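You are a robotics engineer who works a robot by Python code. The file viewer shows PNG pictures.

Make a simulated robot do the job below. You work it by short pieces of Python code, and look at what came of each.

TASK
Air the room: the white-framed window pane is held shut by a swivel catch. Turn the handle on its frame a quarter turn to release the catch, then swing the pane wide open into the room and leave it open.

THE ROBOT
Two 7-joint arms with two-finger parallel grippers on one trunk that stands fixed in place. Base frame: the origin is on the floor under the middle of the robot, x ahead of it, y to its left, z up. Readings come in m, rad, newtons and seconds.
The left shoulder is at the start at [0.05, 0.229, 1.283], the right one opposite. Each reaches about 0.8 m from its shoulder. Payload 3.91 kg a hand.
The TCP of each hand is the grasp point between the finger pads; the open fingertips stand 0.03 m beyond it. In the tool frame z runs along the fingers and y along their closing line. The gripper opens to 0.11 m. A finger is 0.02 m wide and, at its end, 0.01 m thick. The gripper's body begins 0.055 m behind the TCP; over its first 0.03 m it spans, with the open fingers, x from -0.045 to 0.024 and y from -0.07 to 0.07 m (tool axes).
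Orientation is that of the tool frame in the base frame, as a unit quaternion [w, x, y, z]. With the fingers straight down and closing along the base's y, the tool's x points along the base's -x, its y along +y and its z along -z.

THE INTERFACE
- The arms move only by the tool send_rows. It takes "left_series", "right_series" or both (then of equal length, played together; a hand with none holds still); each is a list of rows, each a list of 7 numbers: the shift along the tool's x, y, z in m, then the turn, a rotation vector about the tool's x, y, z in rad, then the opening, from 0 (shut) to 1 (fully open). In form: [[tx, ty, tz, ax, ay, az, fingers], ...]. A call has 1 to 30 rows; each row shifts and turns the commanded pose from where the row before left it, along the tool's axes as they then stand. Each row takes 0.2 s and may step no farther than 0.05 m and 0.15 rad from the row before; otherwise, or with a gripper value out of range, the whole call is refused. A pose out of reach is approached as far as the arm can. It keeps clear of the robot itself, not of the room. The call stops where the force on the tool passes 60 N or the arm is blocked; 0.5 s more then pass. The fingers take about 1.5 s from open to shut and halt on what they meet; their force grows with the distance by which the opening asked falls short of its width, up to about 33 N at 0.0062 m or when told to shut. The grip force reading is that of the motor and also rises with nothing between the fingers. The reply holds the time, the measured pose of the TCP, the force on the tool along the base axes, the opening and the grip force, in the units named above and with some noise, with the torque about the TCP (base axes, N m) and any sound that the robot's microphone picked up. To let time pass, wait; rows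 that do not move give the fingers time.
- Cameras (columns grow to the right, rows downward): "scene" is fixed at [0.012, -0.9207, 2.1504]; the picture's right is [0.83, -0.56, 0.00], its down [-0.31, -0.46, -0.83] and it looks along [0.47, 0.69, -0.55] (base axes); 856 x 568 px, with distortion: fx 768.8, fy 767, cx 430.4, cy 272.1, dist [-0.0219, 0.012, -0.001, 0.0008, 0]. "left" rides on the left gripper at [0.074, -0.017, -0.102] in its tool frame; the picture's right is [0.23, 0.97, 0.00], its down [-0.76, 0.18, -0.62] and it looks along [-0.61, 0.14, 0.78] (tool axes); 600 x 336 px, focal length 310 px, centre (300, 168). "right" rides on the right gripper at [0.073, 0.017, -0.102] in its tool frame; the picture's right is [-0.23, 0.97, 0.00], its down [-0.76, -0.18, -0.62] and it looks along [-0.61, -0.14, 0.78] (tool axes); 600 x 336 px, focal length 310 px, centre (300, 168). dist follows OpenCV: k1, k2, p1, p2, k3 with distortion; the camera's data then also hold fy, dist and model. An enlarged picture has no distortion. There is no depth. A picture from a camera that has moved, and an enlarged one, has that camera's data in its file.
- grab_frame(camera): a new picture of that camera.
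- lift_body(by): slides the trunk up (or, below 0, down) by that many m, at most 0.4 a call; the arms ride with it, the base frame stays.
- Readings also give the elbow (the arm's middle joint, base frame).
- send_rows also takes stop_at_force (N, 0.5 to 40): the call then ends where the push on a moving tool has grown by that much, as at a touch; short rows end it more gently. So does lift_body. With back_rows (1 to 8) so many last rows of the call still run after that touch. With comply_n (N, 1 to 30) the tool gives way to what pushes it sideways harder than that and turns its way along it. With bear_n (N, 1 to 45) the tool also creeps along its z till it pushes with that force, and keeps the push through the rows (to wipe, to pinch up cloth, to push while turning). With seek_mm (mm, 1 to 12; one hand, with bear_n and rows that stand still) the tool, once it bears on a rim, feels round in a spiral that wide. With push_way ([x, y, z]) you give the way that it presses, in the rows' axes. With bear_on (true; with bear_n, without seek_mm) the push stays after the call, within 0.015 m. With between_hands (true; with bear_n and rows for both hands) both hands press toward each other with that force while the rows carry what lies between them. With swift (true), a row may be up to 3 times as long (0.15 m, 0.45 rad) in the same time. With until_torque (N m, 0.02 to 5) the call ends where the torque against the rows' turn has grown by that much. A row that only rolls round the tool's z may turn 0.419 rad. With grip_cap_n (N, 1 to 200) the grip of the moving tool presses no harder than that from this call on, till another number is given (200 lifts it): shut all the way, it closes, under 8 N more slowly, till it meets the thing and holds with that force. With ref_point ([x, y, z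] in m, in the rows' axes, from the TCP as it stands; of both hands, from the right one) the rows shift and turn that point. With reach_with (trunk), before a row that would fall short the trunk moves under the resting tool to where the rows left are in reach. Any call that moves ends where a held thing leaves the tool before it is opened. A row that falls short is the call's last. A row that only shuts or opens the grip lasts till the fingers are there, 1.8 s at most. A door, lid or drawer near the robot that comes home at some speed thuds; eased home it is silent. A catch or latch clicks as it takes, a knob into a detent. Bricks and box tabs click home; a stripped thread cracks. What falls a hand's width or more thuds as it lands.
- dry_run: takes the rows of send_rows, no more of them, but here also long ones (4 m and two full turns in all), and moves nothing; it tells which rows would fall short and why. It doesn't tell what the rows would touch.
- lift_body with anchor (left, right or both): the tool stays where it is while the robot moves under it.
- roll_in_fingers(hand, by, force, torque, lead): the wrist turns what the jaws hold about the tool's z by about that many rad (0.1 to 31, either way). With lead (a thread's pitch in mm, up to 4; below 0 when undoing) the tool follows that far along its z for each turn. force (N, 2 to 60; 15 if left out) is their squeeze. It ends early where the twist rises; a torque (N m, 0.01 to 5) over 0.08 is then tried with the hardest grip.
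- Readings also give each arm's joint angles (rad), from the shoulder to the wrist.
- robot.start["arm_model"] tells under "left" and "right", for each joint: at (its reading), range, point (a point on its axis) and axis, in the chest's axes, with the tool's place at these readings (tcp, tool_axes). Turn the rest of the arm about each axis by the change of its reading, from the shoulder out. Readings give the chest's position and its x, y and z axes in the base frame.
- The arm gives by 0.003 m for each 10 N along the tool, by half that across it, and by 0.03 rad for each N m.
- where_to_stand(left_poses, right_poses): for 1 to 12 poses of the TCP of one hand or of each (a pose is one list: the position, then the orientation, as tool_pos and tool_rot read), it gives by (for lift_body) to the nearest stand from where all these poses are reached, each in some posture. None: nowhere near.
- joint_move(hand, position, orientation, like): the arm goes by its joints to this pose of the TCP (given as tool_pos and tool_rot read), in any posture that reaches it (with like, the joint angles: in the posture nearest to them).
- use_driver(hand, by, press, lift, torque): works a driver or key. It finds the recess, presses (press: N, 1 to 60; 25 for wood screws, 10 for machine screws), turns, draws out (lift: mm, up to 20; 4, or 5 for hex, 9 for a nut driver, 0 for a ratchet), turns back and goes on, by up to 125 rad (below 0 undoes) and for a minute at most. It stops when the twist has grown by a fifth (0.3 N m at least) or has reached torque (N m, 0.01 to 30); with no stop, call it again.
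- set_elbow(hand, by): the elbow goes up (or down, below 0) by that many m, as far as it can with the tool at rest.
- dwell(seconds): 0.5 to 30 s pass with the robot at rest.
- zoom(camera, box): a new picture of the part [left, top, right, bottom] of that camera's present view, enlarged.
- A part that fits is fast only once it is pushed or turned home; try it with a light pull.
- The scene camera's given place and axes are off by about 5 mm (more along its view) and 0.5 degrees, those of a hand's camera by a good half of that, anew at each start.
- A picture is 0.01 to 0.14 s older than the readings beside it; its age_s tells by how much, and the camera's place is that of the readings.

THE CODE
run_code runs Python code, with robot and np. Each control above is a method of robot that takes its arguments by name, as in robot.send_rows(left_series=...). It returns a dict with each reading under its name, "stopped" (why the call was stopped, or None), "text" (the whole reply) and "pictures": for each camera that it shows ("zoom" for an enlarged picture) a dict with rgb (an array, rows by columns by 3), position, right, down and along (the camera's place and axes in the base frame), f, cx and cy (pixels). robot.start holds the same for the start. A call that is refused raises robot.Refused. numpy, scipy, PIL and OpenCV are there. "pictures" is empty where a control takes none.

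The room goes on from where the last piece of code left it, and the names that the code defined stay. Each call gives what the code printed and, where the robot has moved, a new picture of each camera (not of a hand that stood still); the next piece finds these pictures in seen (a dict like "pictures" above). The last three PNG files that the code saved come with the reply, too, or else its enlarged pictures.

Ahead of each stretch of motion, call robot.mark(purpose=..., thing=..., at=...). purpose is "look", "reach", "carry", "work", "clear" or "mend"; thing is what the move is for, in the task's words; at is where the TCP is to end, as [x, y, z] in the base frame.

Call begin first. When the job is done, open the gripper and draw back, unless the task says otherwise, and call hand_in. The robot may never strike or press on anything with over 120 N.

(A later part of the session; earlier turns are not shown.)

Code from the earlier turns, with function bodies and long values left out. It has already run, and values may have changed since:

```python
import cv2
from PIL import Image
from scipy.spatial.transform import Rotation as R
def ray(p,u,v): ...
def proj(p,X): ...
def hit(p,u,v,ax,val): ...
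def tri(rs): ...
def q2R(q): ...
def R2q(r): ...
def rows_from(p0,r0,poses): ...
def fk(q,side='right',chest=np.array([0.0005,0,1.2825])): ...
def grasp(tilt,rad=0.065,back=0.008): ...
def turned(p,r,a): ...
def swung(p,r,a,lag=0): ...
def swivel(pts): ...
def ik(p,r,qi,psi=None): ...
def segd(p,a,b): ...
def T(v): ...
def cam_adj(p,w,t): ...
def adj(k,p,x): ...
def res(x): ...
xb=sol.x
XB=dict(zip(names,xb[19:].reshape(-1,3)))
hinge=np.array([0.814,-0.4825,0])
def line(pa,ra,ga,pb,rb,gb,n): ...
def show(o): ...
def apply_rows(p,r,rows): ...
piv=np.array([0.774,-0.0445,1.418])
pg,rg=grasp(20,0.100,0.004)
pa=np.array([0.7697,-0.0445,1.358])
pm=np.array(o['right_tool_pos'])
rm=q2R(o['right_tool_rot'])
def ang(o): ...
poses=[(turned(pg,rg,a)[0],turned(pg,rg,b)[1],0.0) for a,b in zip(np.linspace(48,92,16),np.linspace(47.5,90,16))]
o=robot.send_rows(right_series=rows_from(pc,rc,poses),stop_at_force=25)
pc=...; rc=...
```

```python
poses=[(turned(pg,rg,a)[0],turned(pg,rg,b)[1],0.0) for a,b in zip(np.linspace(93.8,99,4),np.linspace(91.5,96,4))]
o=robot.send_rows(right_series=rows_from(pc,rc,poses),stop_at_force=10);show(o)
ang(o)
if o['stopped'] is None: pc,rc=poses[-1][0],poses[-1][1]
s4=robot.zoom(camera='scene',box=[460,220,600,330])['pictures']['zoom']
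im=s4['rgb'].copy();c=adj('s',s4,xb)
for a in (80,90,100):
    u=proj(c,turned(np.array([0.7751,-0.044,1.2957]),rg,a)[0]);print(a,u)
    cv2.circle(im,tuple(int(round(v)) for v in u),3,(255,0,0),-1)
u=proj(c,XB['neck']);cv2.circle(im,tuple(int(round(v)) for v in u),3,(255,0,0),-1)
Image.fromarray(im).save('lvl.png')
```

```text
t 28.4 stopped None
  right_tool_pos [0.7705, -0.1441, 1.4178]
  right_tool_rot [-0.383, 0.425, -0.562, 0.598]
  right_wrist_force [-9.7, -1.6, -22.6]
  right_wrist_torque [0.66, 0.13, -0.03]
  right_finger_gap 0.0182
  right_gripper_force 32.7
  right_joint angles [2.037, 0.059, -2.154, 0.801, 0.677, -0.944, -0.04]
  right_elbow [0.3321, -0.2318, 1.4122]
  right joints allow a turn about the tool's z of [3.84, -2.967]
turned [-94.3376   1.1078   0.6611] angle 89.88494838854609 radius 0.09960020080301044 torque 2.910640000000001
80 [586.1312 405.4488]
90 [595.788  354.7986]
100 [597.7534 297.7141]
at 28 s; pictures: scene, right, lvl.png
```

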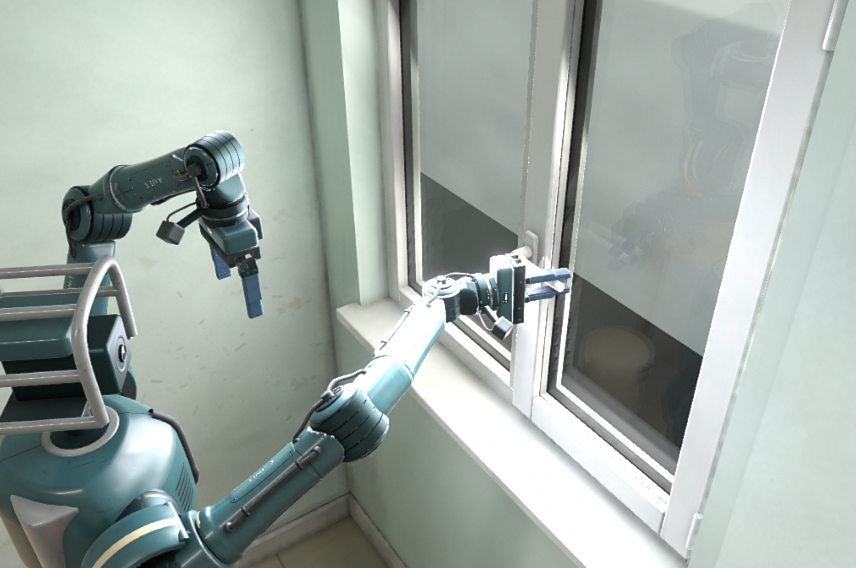

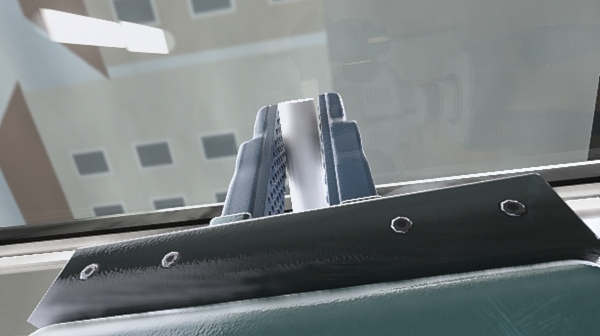

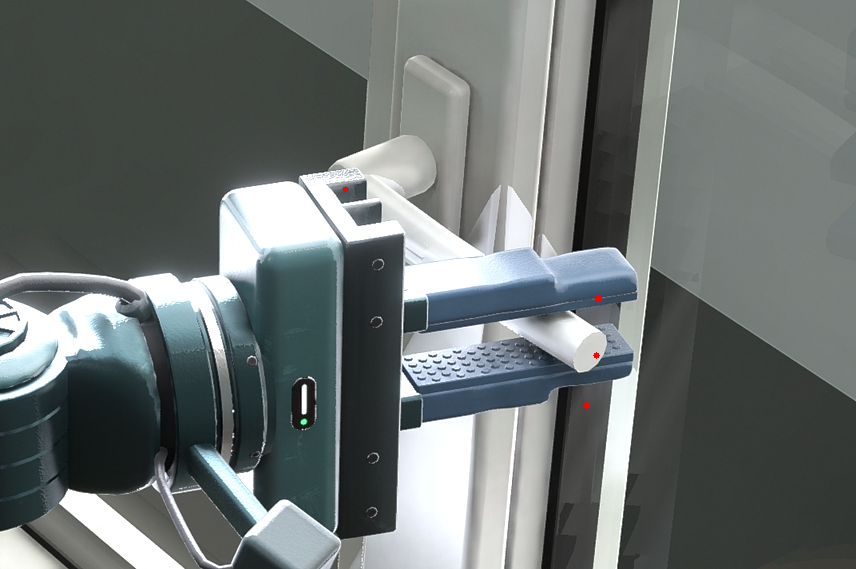

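```python
pt,rt=turned(pg,rg,90)
pt=np.array([0.7698,-0.1438,1.4185])
robot.mark(purpose='work',thing='window pane',at=list(map(float,swung(pt,rt,85)[0])))
o=robot.send_rows(right_series=rows_from(pc,rc,line(pc,rc,0,pt,rt,0,2)));show(o);pc,rc=pt,rt
def pang(o):
    pm=np.array(o['right_tool_pos']);v=(pm-hinge)[:2];v0=(pt-hinge)[:2]
    a=np.degrees(np.arctan2(v[1],v[0])-np.arctan2(v0[1],v0[0]))%360
    if a>180:a-=360
    F=np.array(o['right_wrist_force']);u=v/np.linalg.norm(v)
    print('pane',round(a,1),'radius',np.linalg.norm(v).round(4),np.linalg.norm(v0).round(4),'F radial',(F[:2]@u).round(1),'tang',(F[:2]@[-u[1],u[0]]).round(1),'z',F[2]);return a
poses=[(*swung(pt,rt,a),0.0) for a in np.linspace(0.8,8,10)]
o=robot.send_rows(right_series=rows_from(pc,rc,poses),stop_at_force=30);show(o);pang(o)
if o['stopped'] is None: pc,rc=poses[-1][0],poses[-1][1]
```

```text
t 29.0 stopped None
  right_tool_pos [0.7684, -0.144, 1.4182]
  right_tool_rot [-0.405, 0.404, -0.578, 0.582]
  right_wrist_force [1.0, 0.7, -0.4]
  right_wrist_torque [-0.05, 0.13, 0.02]
  right_finger_gap 0.0167
  right_gripper_force 33.2
  right_joint angles [2.026, 0.072, -2.126, 0.805, 0.658, -0.948, 0.021]
  right_elbow [0.334, -0.2361, 1.41]
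  right joints allow a turn about the tool's z of [3.84, -3.142]
t 31.4 stopped None
  right_tool_pos [0.7238, -0.1527, 1.4175]
  right_tool_rot [-0.446, 0.444, -0.549, 0.55]
  right_wrist_force [-1.1, 0.4, 2.0]
  right_wrist_torque [-0.05, 0.06, 0.16]
  right_finger_gap 0.0165
  right_gripper_force 33.0
  right_joint angles [2.149, 0.307, -2.112, 1.246, 0.548, -0.963, 0.138]
  right_elbow [0.3073, -0.3068, 1.4391]
  right joints allow a turn about the tool's z of [4.363, -3.316]
pane 7.9 radius 0.3419 0.3416 F radial 0.7 tang 1.0 z 2.0
at 31 s; pictures: scene, right
```

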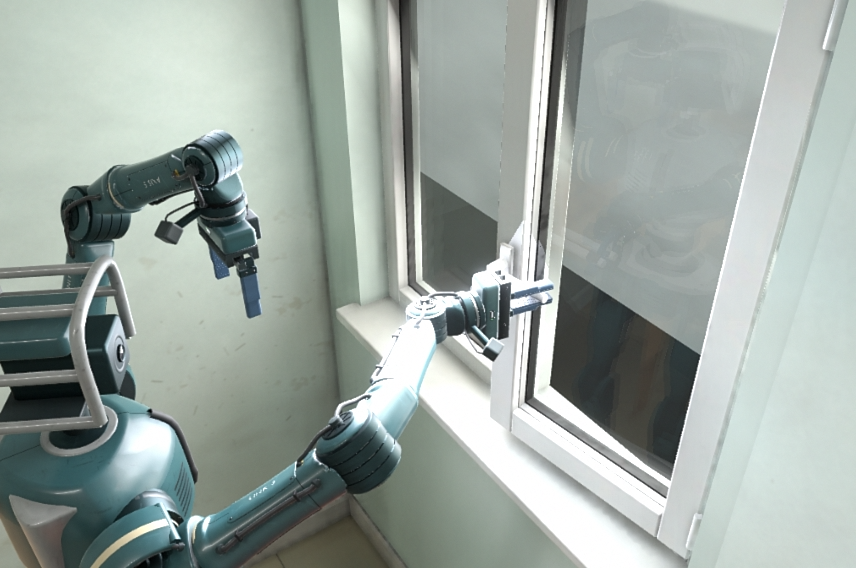

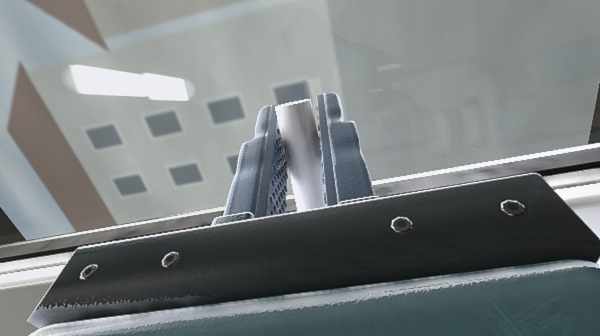

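```python
s5=robot.zoom(camera='scene',box=[450,230,590,340])['pictures']['zoom']
for end,lag in ((85,0),(88,0),(90,0),(88,6),(90,8)):
    poses=[(*swung(pt,rt,a,lag*max(0,a-45)/(end-45)),0.0) for a in np.linspace(11,end,26)]
    pe,re,_=poses[-1]
    poses.append((pe-re.apply([0,0,0.045]),re,0.4))
    print(end,lag,pe,robot.dry_run(right_series=rows_from(pc,rc,poses))['text'])
```

```text
85 0 [ 0.4727 -0.497   1.4185] every row is in reach
88 0 [ 0.474  -0.5149  1.4185] right hand would fall short: row 27 (row 27: joint 6 at its end (1 is at the shoulder); short by 0.018 m and 0.0 rad; no clear posture reaches the last pose from here; it does with the tool turned by [0.349, -0.14, -0.367] rad about the base axes; with reach_with the robot looks for a place from which the rows are in reach)
90 0 [ 0.4753 -0.5267  1.4185] right hand would fall short: row 27 (row 27: joint 5, 6 at its end (1 is at the shoulder); short by 0.046 m and 0.0 rad; no clear posture reaches the last pose from here; it does with the tool turned by [0.349, -0.122, -0.367] rad about the base axes; with reach_with the robot looks for a place from which the rows are in reach)
88 6 [ 0.474  -0.5149  1.4185] every row is in reach
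90 8 [ 0.4753 -0.5267  1.4185] every row is in reach
at 31 s; pictures: scene, 055_zoom.png
```

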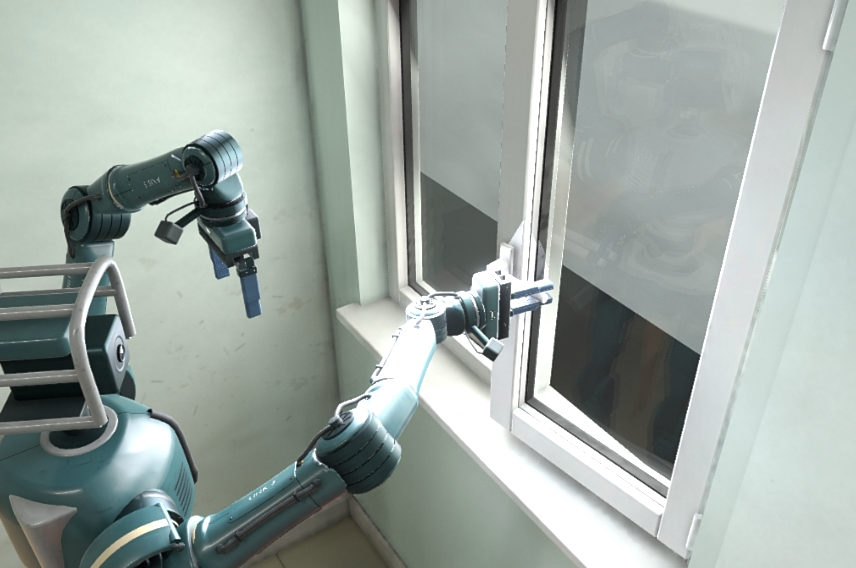

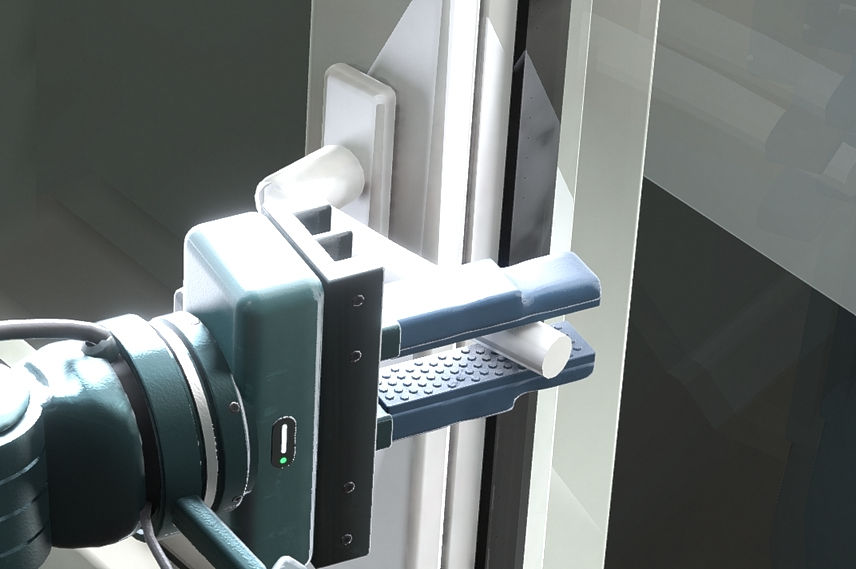

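```python
def prof(a,b,n,ramp=3):
    w=np.ones(n)
    for i in range(ramp): w[i]=w[-1-i]=(i+1)/(ramp+1)
    return a+(b-a)*np.cumsum(w)/w.sum()
poses=[(*swung(pt,rt,a),0.0) for a in prof(8,65,24)]
d=robot.dry_run(right_series=rows_from(pc,rc,poses))['text'];print(d)
if 'every row' in d:
    o=robot.send_rows(right_series=rows_from(pc,rc,poses));show(o);pang(o)
    if o['stopped'] is None: pc,rc=poses[-1][0],poses[-1][1]
```

```text
every row is in reach
t 36.9 stopped None
  right_tool_pos [0.4872, -0.3788, 1.4178]
  right_tool_rot [0.655, -0.651, 0.27, -0.272]
  right_wrist_force [-2.9, 2.6, 1.3]
  right_wrist_torque [0.15, -0.09, 0.0]
  right_finger_gap 0.017
  right_gripper_force 33.6
  right_joint angles [2.433, 1.529, -2.035, 1.681, 2.744, -0.717, -2.532]
  right_elbow [0.0757, -0.5364, 1.2989]
  right joints allow a turn about the tool's z of [5.585, -0.349]
pane 65.0 radius 0.3429 0.3416 F radial 3.6 tang -1.6 z 1.3
at 37 s; pictures: scene, right
```

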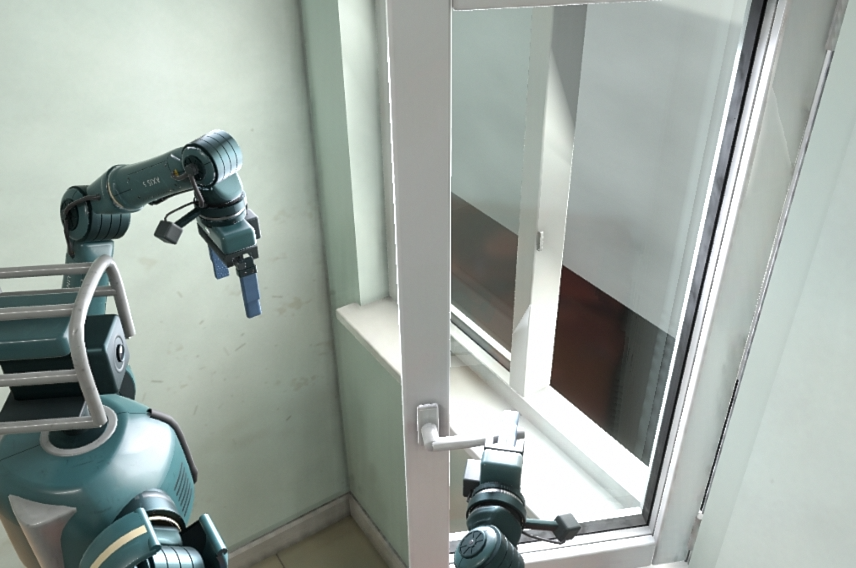

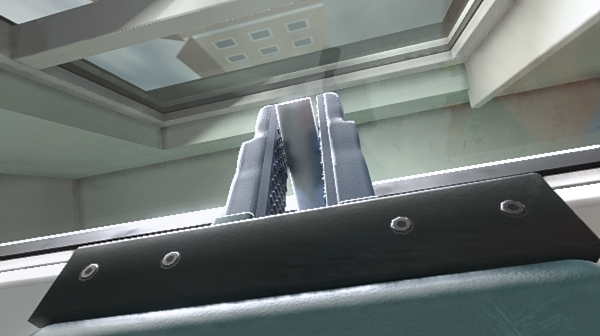

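```python
def retreat(pe,re,pf,yawf,g=0.5,n=10):
    z=re.apply([0,0,1]);yaw=np.degrees(np.arctan2(z[1],z[0]))
    c1=pe-z*0.08;out=[]
    for s in prof(0,1,n,2):
        p=(1-s)**2*pe+2*s*(1-s)*c1+s*s*pf
        out.append((p,R.from_euler('z',(yawf-yaw)*s,degrees=True)*re,g+(1-g)*s))
    return out
end=86
pt2=pt+np.array([0,0.002,0.0005])
poses=[(*swung(pt2,rt,a,3*(a-65)/(end-65)),0.0) for a in prof(65,end,24)]
pe,re,_=poses[-1]
pf=np.array([0.42,-0.66,1.418])
d=robot.dry_run(right_series=rows_from(pc,rc,poses[1::2]+retreat(pe,re,pf,15)))['text'];print(d)
if 'every row' in d:
    robot.mark(purpose='work',thing='window pane',at=list(map(float,pe)))
    o=robot.send_rows(right_series=rows_from(pc,rc,poses),stop_at_force=10);show(o);pang(o)
    if o['stopped'] is None: pc,rc=poses[-1][0],poses[-1][1]
```

```text
every row is in reach
t 41.1 stopped stopped in row 16 (right hand): the force on the tool changed by as much as was asked; the commanded pose now lies on the row's line, as far along as the tool got
  right_tool_pos [0.4724, -0.455, 1.4169]
  right_tool_rot [0.679, -0.673, 0.206, -0.207]
  right_wrist_force [3.9, -0.8, 4.6]
  right_wrist_torque [-0.05, 0.08, 0.01]
  right_finger_gap 0.0167
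  right_gripper_force 32.7
  right_joint angles [1.702, 1.464, -1.262, 1.274, 2.866, -1.22, -2.691]
  right_elbow [0.1022, -0.5361, 1.2952]
  right joints allow a turn about the tool's z of [5.585, -0.349]
  stopped in row 16 (right hand) the force on the tool changed by as much as was asked; the commanded pose now lies on the row's line, as far along as the tool got
pane 78.0 radius 0.3427 0.3416 F radial -4.0 tang 0.5 z 4.6
at 41 s; pictures: scene, right
```

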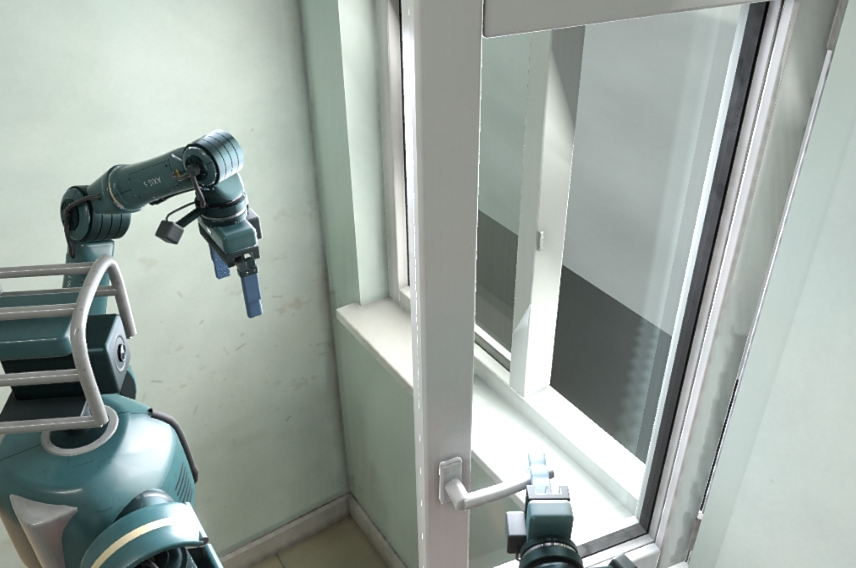

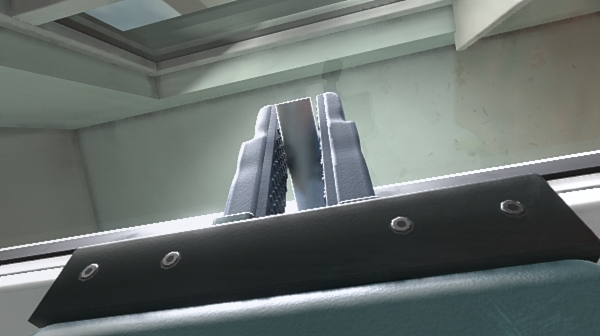

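```python
a0=78.0
pc,rc=swung(pt2,rt,a0,3*(a0-65)/(86-65))
end=87
angs=prof(a0,end,11,2)
poses=[(*swung(pt2+np.array([0,-0.001,0.001])*min(1,(i+1)/3),rt,a,1.86+3*(a-a0)/(end-a0)),0.0) for i,a in enumerate(angs)]
pe,re,_=poses[-1]
d=robot.dry_run(right_series=rows_from(pc,rc,poses+retreat(pe,re,pf,15)))['text'];print(d)
if 'every row' in d:
    robot.mark(purpose='work',thing='window pane',at=list(map(float,pe)))
    o=robot.send_rows(right_series=rows_from(pc,rc,poses),stop_at_force=13);show(o);pang(o)
    if o['stopped'] is None: pc,rc=poses[-1][0],poses[-1][1]
    print(pc)
```

```text
every row is in reach
t 42.8 stopped stopped in row 6 (right hand): the force on the tool changed by as much as was asked; the commanded pose now lies on the row's line, as far along as the tool got
  right_tool_pos [0.471, -0.4671, 1.4179]
  right_tool_rot [0.682, -0.681, 0.189, -0.189]
  right_wrist_force [2.4, 2.9, 3.3]
  right_wrist_torque [-0.07, 0.05, 0.17]
  right_finger_gap 0.0167
  right_gripper_force 33.7
  right_joint angles [1.696, 1.415, -1.239, 1.154, 2.866, -1.346, -2.709]
  right_elbow [0.1138, -0.5296, 1.2972]
  right joints allow a turn about the tool's z of [5.585, -0.349]
  stopped in row 6 (right hand) the force on the tool changed by as much as was asked; the commanded pose now lies on the row's line, as far along as the tool got
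pane 80.0 radius 0.3433 0.3416 F radial -2.3 tang -3.0 z 3.3
[ 0.4716 -0.4549  1.419 ]
at 43 s; pictures: scene, right
```

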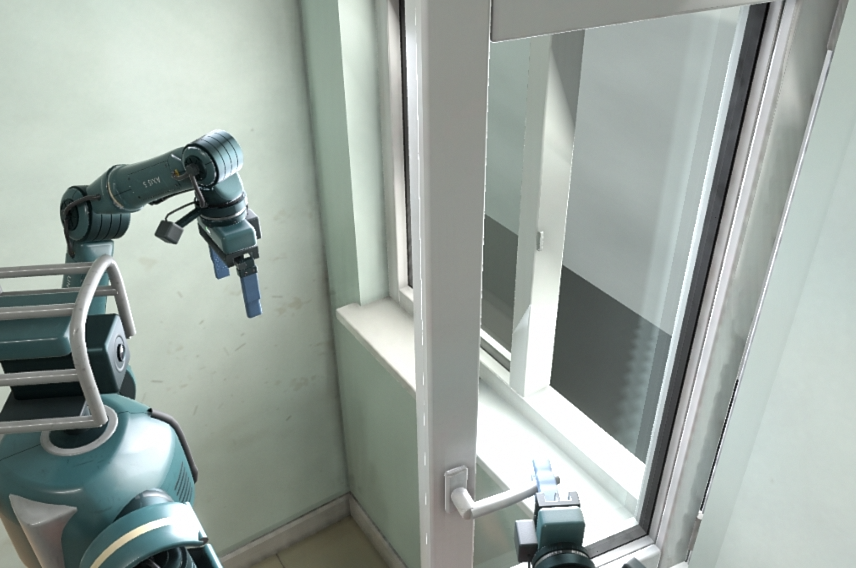

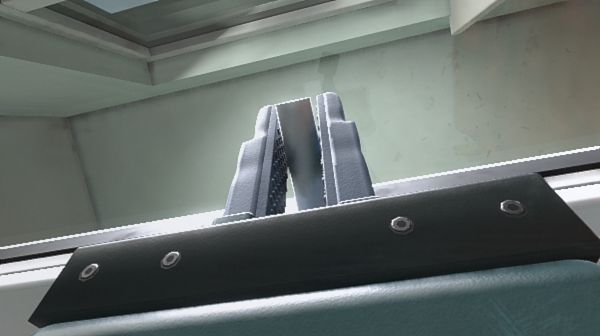

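```python
pt3=pt2+np.array([0,-0.001,0.001])
pc,rc=swung(pt3,rt,80,2.5)
poses=[(*swung(pt3+[0,0,0.001],rt,a,2.5+(a-80)/3),0.0) for a in (80.4,80.8,81.2,81.2,81.2)]
o=robot.send_rows(right_series=rows_from(pc,rc,poses));show(o);pang(o)
pc,rc=poses[-1][0],poses[-1][1];print(pc)
```

```text
t 43.9 stopped None
  right_tool_pos [0.4711, -0.4673, 1.418]
  right_tool_rot [-0.682, 0.685, -0.181, 0.18]
  right_wrist_force [0.9, 14.6, -2.2]
  right_mean force [-0.11, 14.89, -2.78]
  right_wrist_torque [0.02, 0.07, -0.07]
  right_finger_gap 0.0167
  right_gripper_force 32.7
  right_joint angles [1.607, 1.388, -1.115, 1.117, 2.833, -1.393, -2.693]
  right_elbow [0.1262, -0.5295, 1.2931]
  right joints allow a turn about the tool's z of [5.585, -0.349]
pane 80.0 radius 0.3432 0.3416 F radial -0.3 tang -14.6 z -2.2
[ 0.4715 -0.4742  1.421 ]
at 44 s; pictures: scene
```

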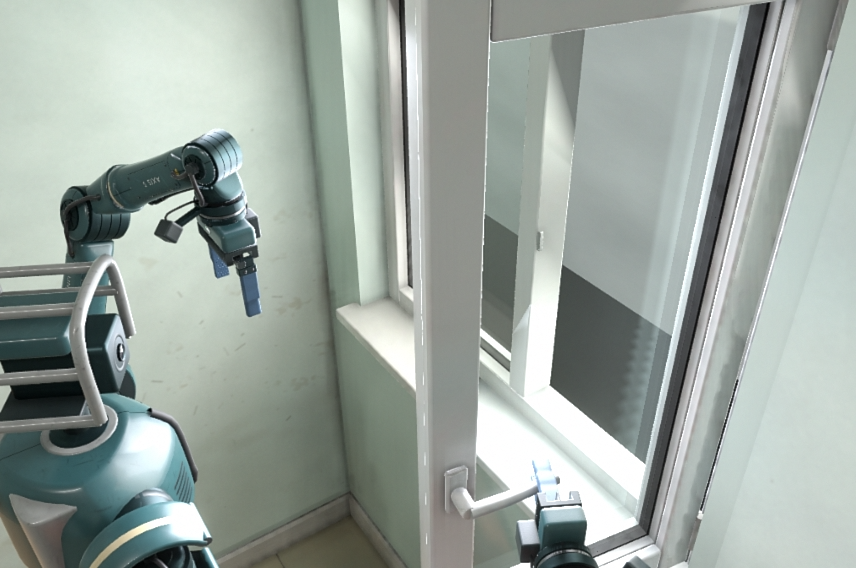

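```python
pe,re=swung(pt3,rt,80.05,2.7)
robot.mark(purpose='clear',thing='window handle',at=[0.41,-0.63,1.418])
pf=np.array([0.41,-0.63,1.418])
poses=[((pc+pe)/2,re,0.0),(pe,re,0.0),(pe,re,0.45)]+retreat(pe,re,pf,20,0.45,11)
rows=rows_from(pc,rc,poses)
rows[2][:6]=[0.0]*6
d=robot.dry_run(right_series=rows)['text'];print(d)
if 'every row' in d:
    o=robot.send_rows(right_series=rows);show(o)
    pc,rc=poses[-1][0],poses[-1][1]
```

```text
every row is in reach
t 47.6 stopped None
  right_tool_pos [0.4137, -0.634, 1.4147]
  right_tool_rot [0.587, -0.583, 0.397, -0.398]
  right_wrist_force [0.9, -0.4, 0.2]
  right_wrist_torque [-0.02, -0.03, 0.0]
  right_finger_gap 0.1075
  right_gripper_force 0.1
  right_joint angles [1.532, 1.733, -1.073, 1.197, 2.683, -1.011, -2.63]
  right_elbow [0.0173, -0.5375, 1.2931]
  right joints allow a turn about the tool's z of [5.585, -0.349]
at 48 s; pictures: scene, right
```

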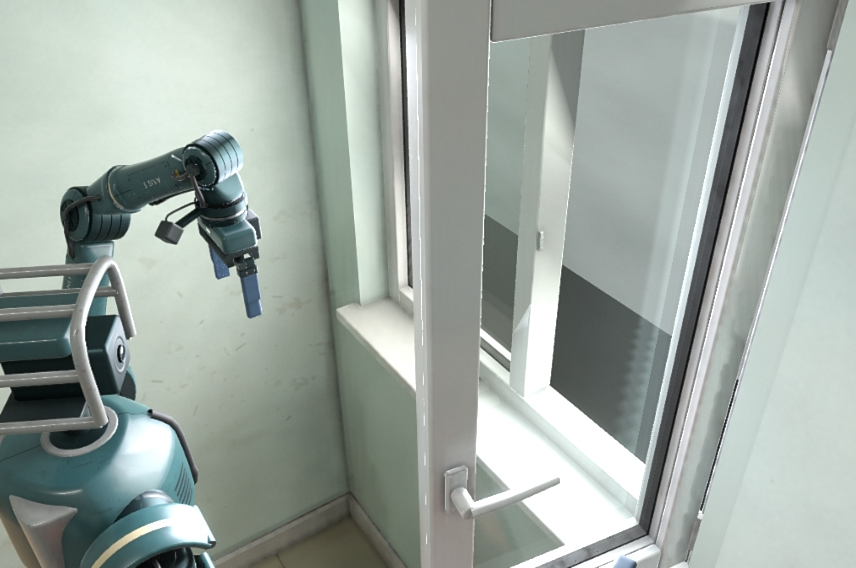

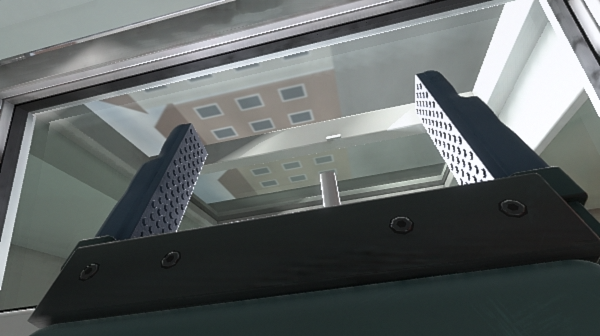

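```python
za=robot.zoom(camera='scene',box=[410,430,590,550])['pictures']['zoom']
o=robot.dwell(seconds=2);show(o)
zb=robot.zoom(camera='scene',box=[410,430,590,550])['pictures']['zoom']
print('shift',cv2.phaseCorrelate(za['rgb'].mean(2).astype(np.float32),zb['rgb'].mean(2).astype(np.float32)))
im=zb['rgb'].copy();c=adj('s',zb,xb)
for X in (XB['neck'],turned(np.array([0.7751,-0.044,1.2957]),rg,90)[0]):
    u=proj(c,swung(X,rg,80)[0]);cv2.circle(im,tuple(int(round(v)) for v in u),4,(255,0,0),-1)
Image.fromarray(im).save('end.png')
```

```text
t 49.6 stopped None
  right_tool_pos [0.4137, -0.6338, 1.4152]
  right_tool_rot [0.586, -0.583, 0.396, -0.399]
  right_wrist_force [-0.7, -0.8, 0.0]
  right_mean force [-0.04, 0.11, -0.01]
  right_wrist_torque [0.0, -0.01, -0.03]
  right_finger_gap 0.1075
  right_gripper_force 0.1
  right_joint angles [1.534, 1.731, -1.072, 1.197, 2.681, -1.011, -2.628]
  right_elbow [0.0173, -0.5375, 1.2931]
shift ((-0.005374457660195731, 0.0023975577825012806), 0.9665018921649015)
at 50 s; pictures: scene, end.png
```

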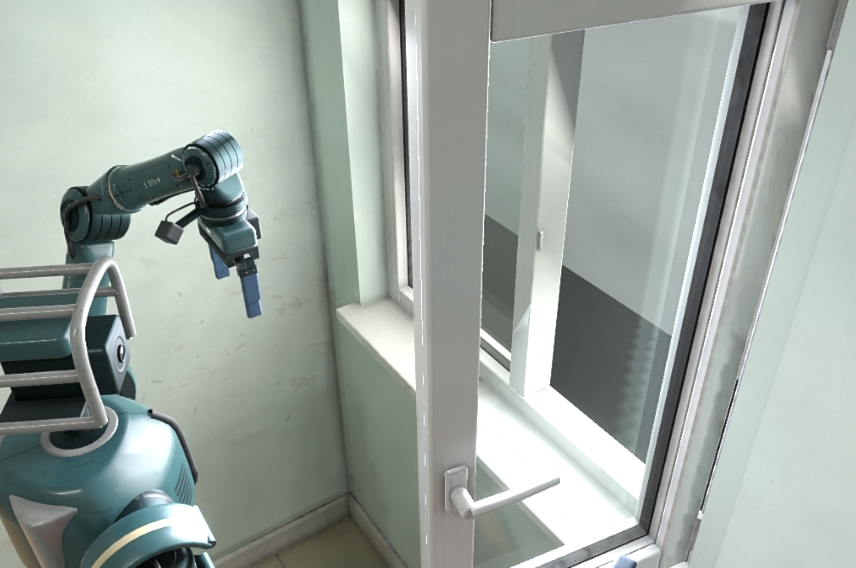

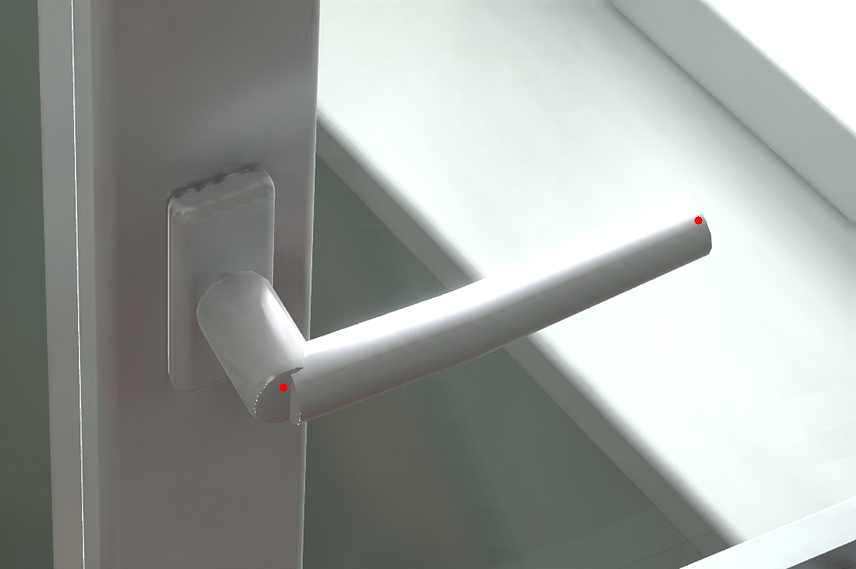

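Request:
hand_in()

```text
Handed in.
```

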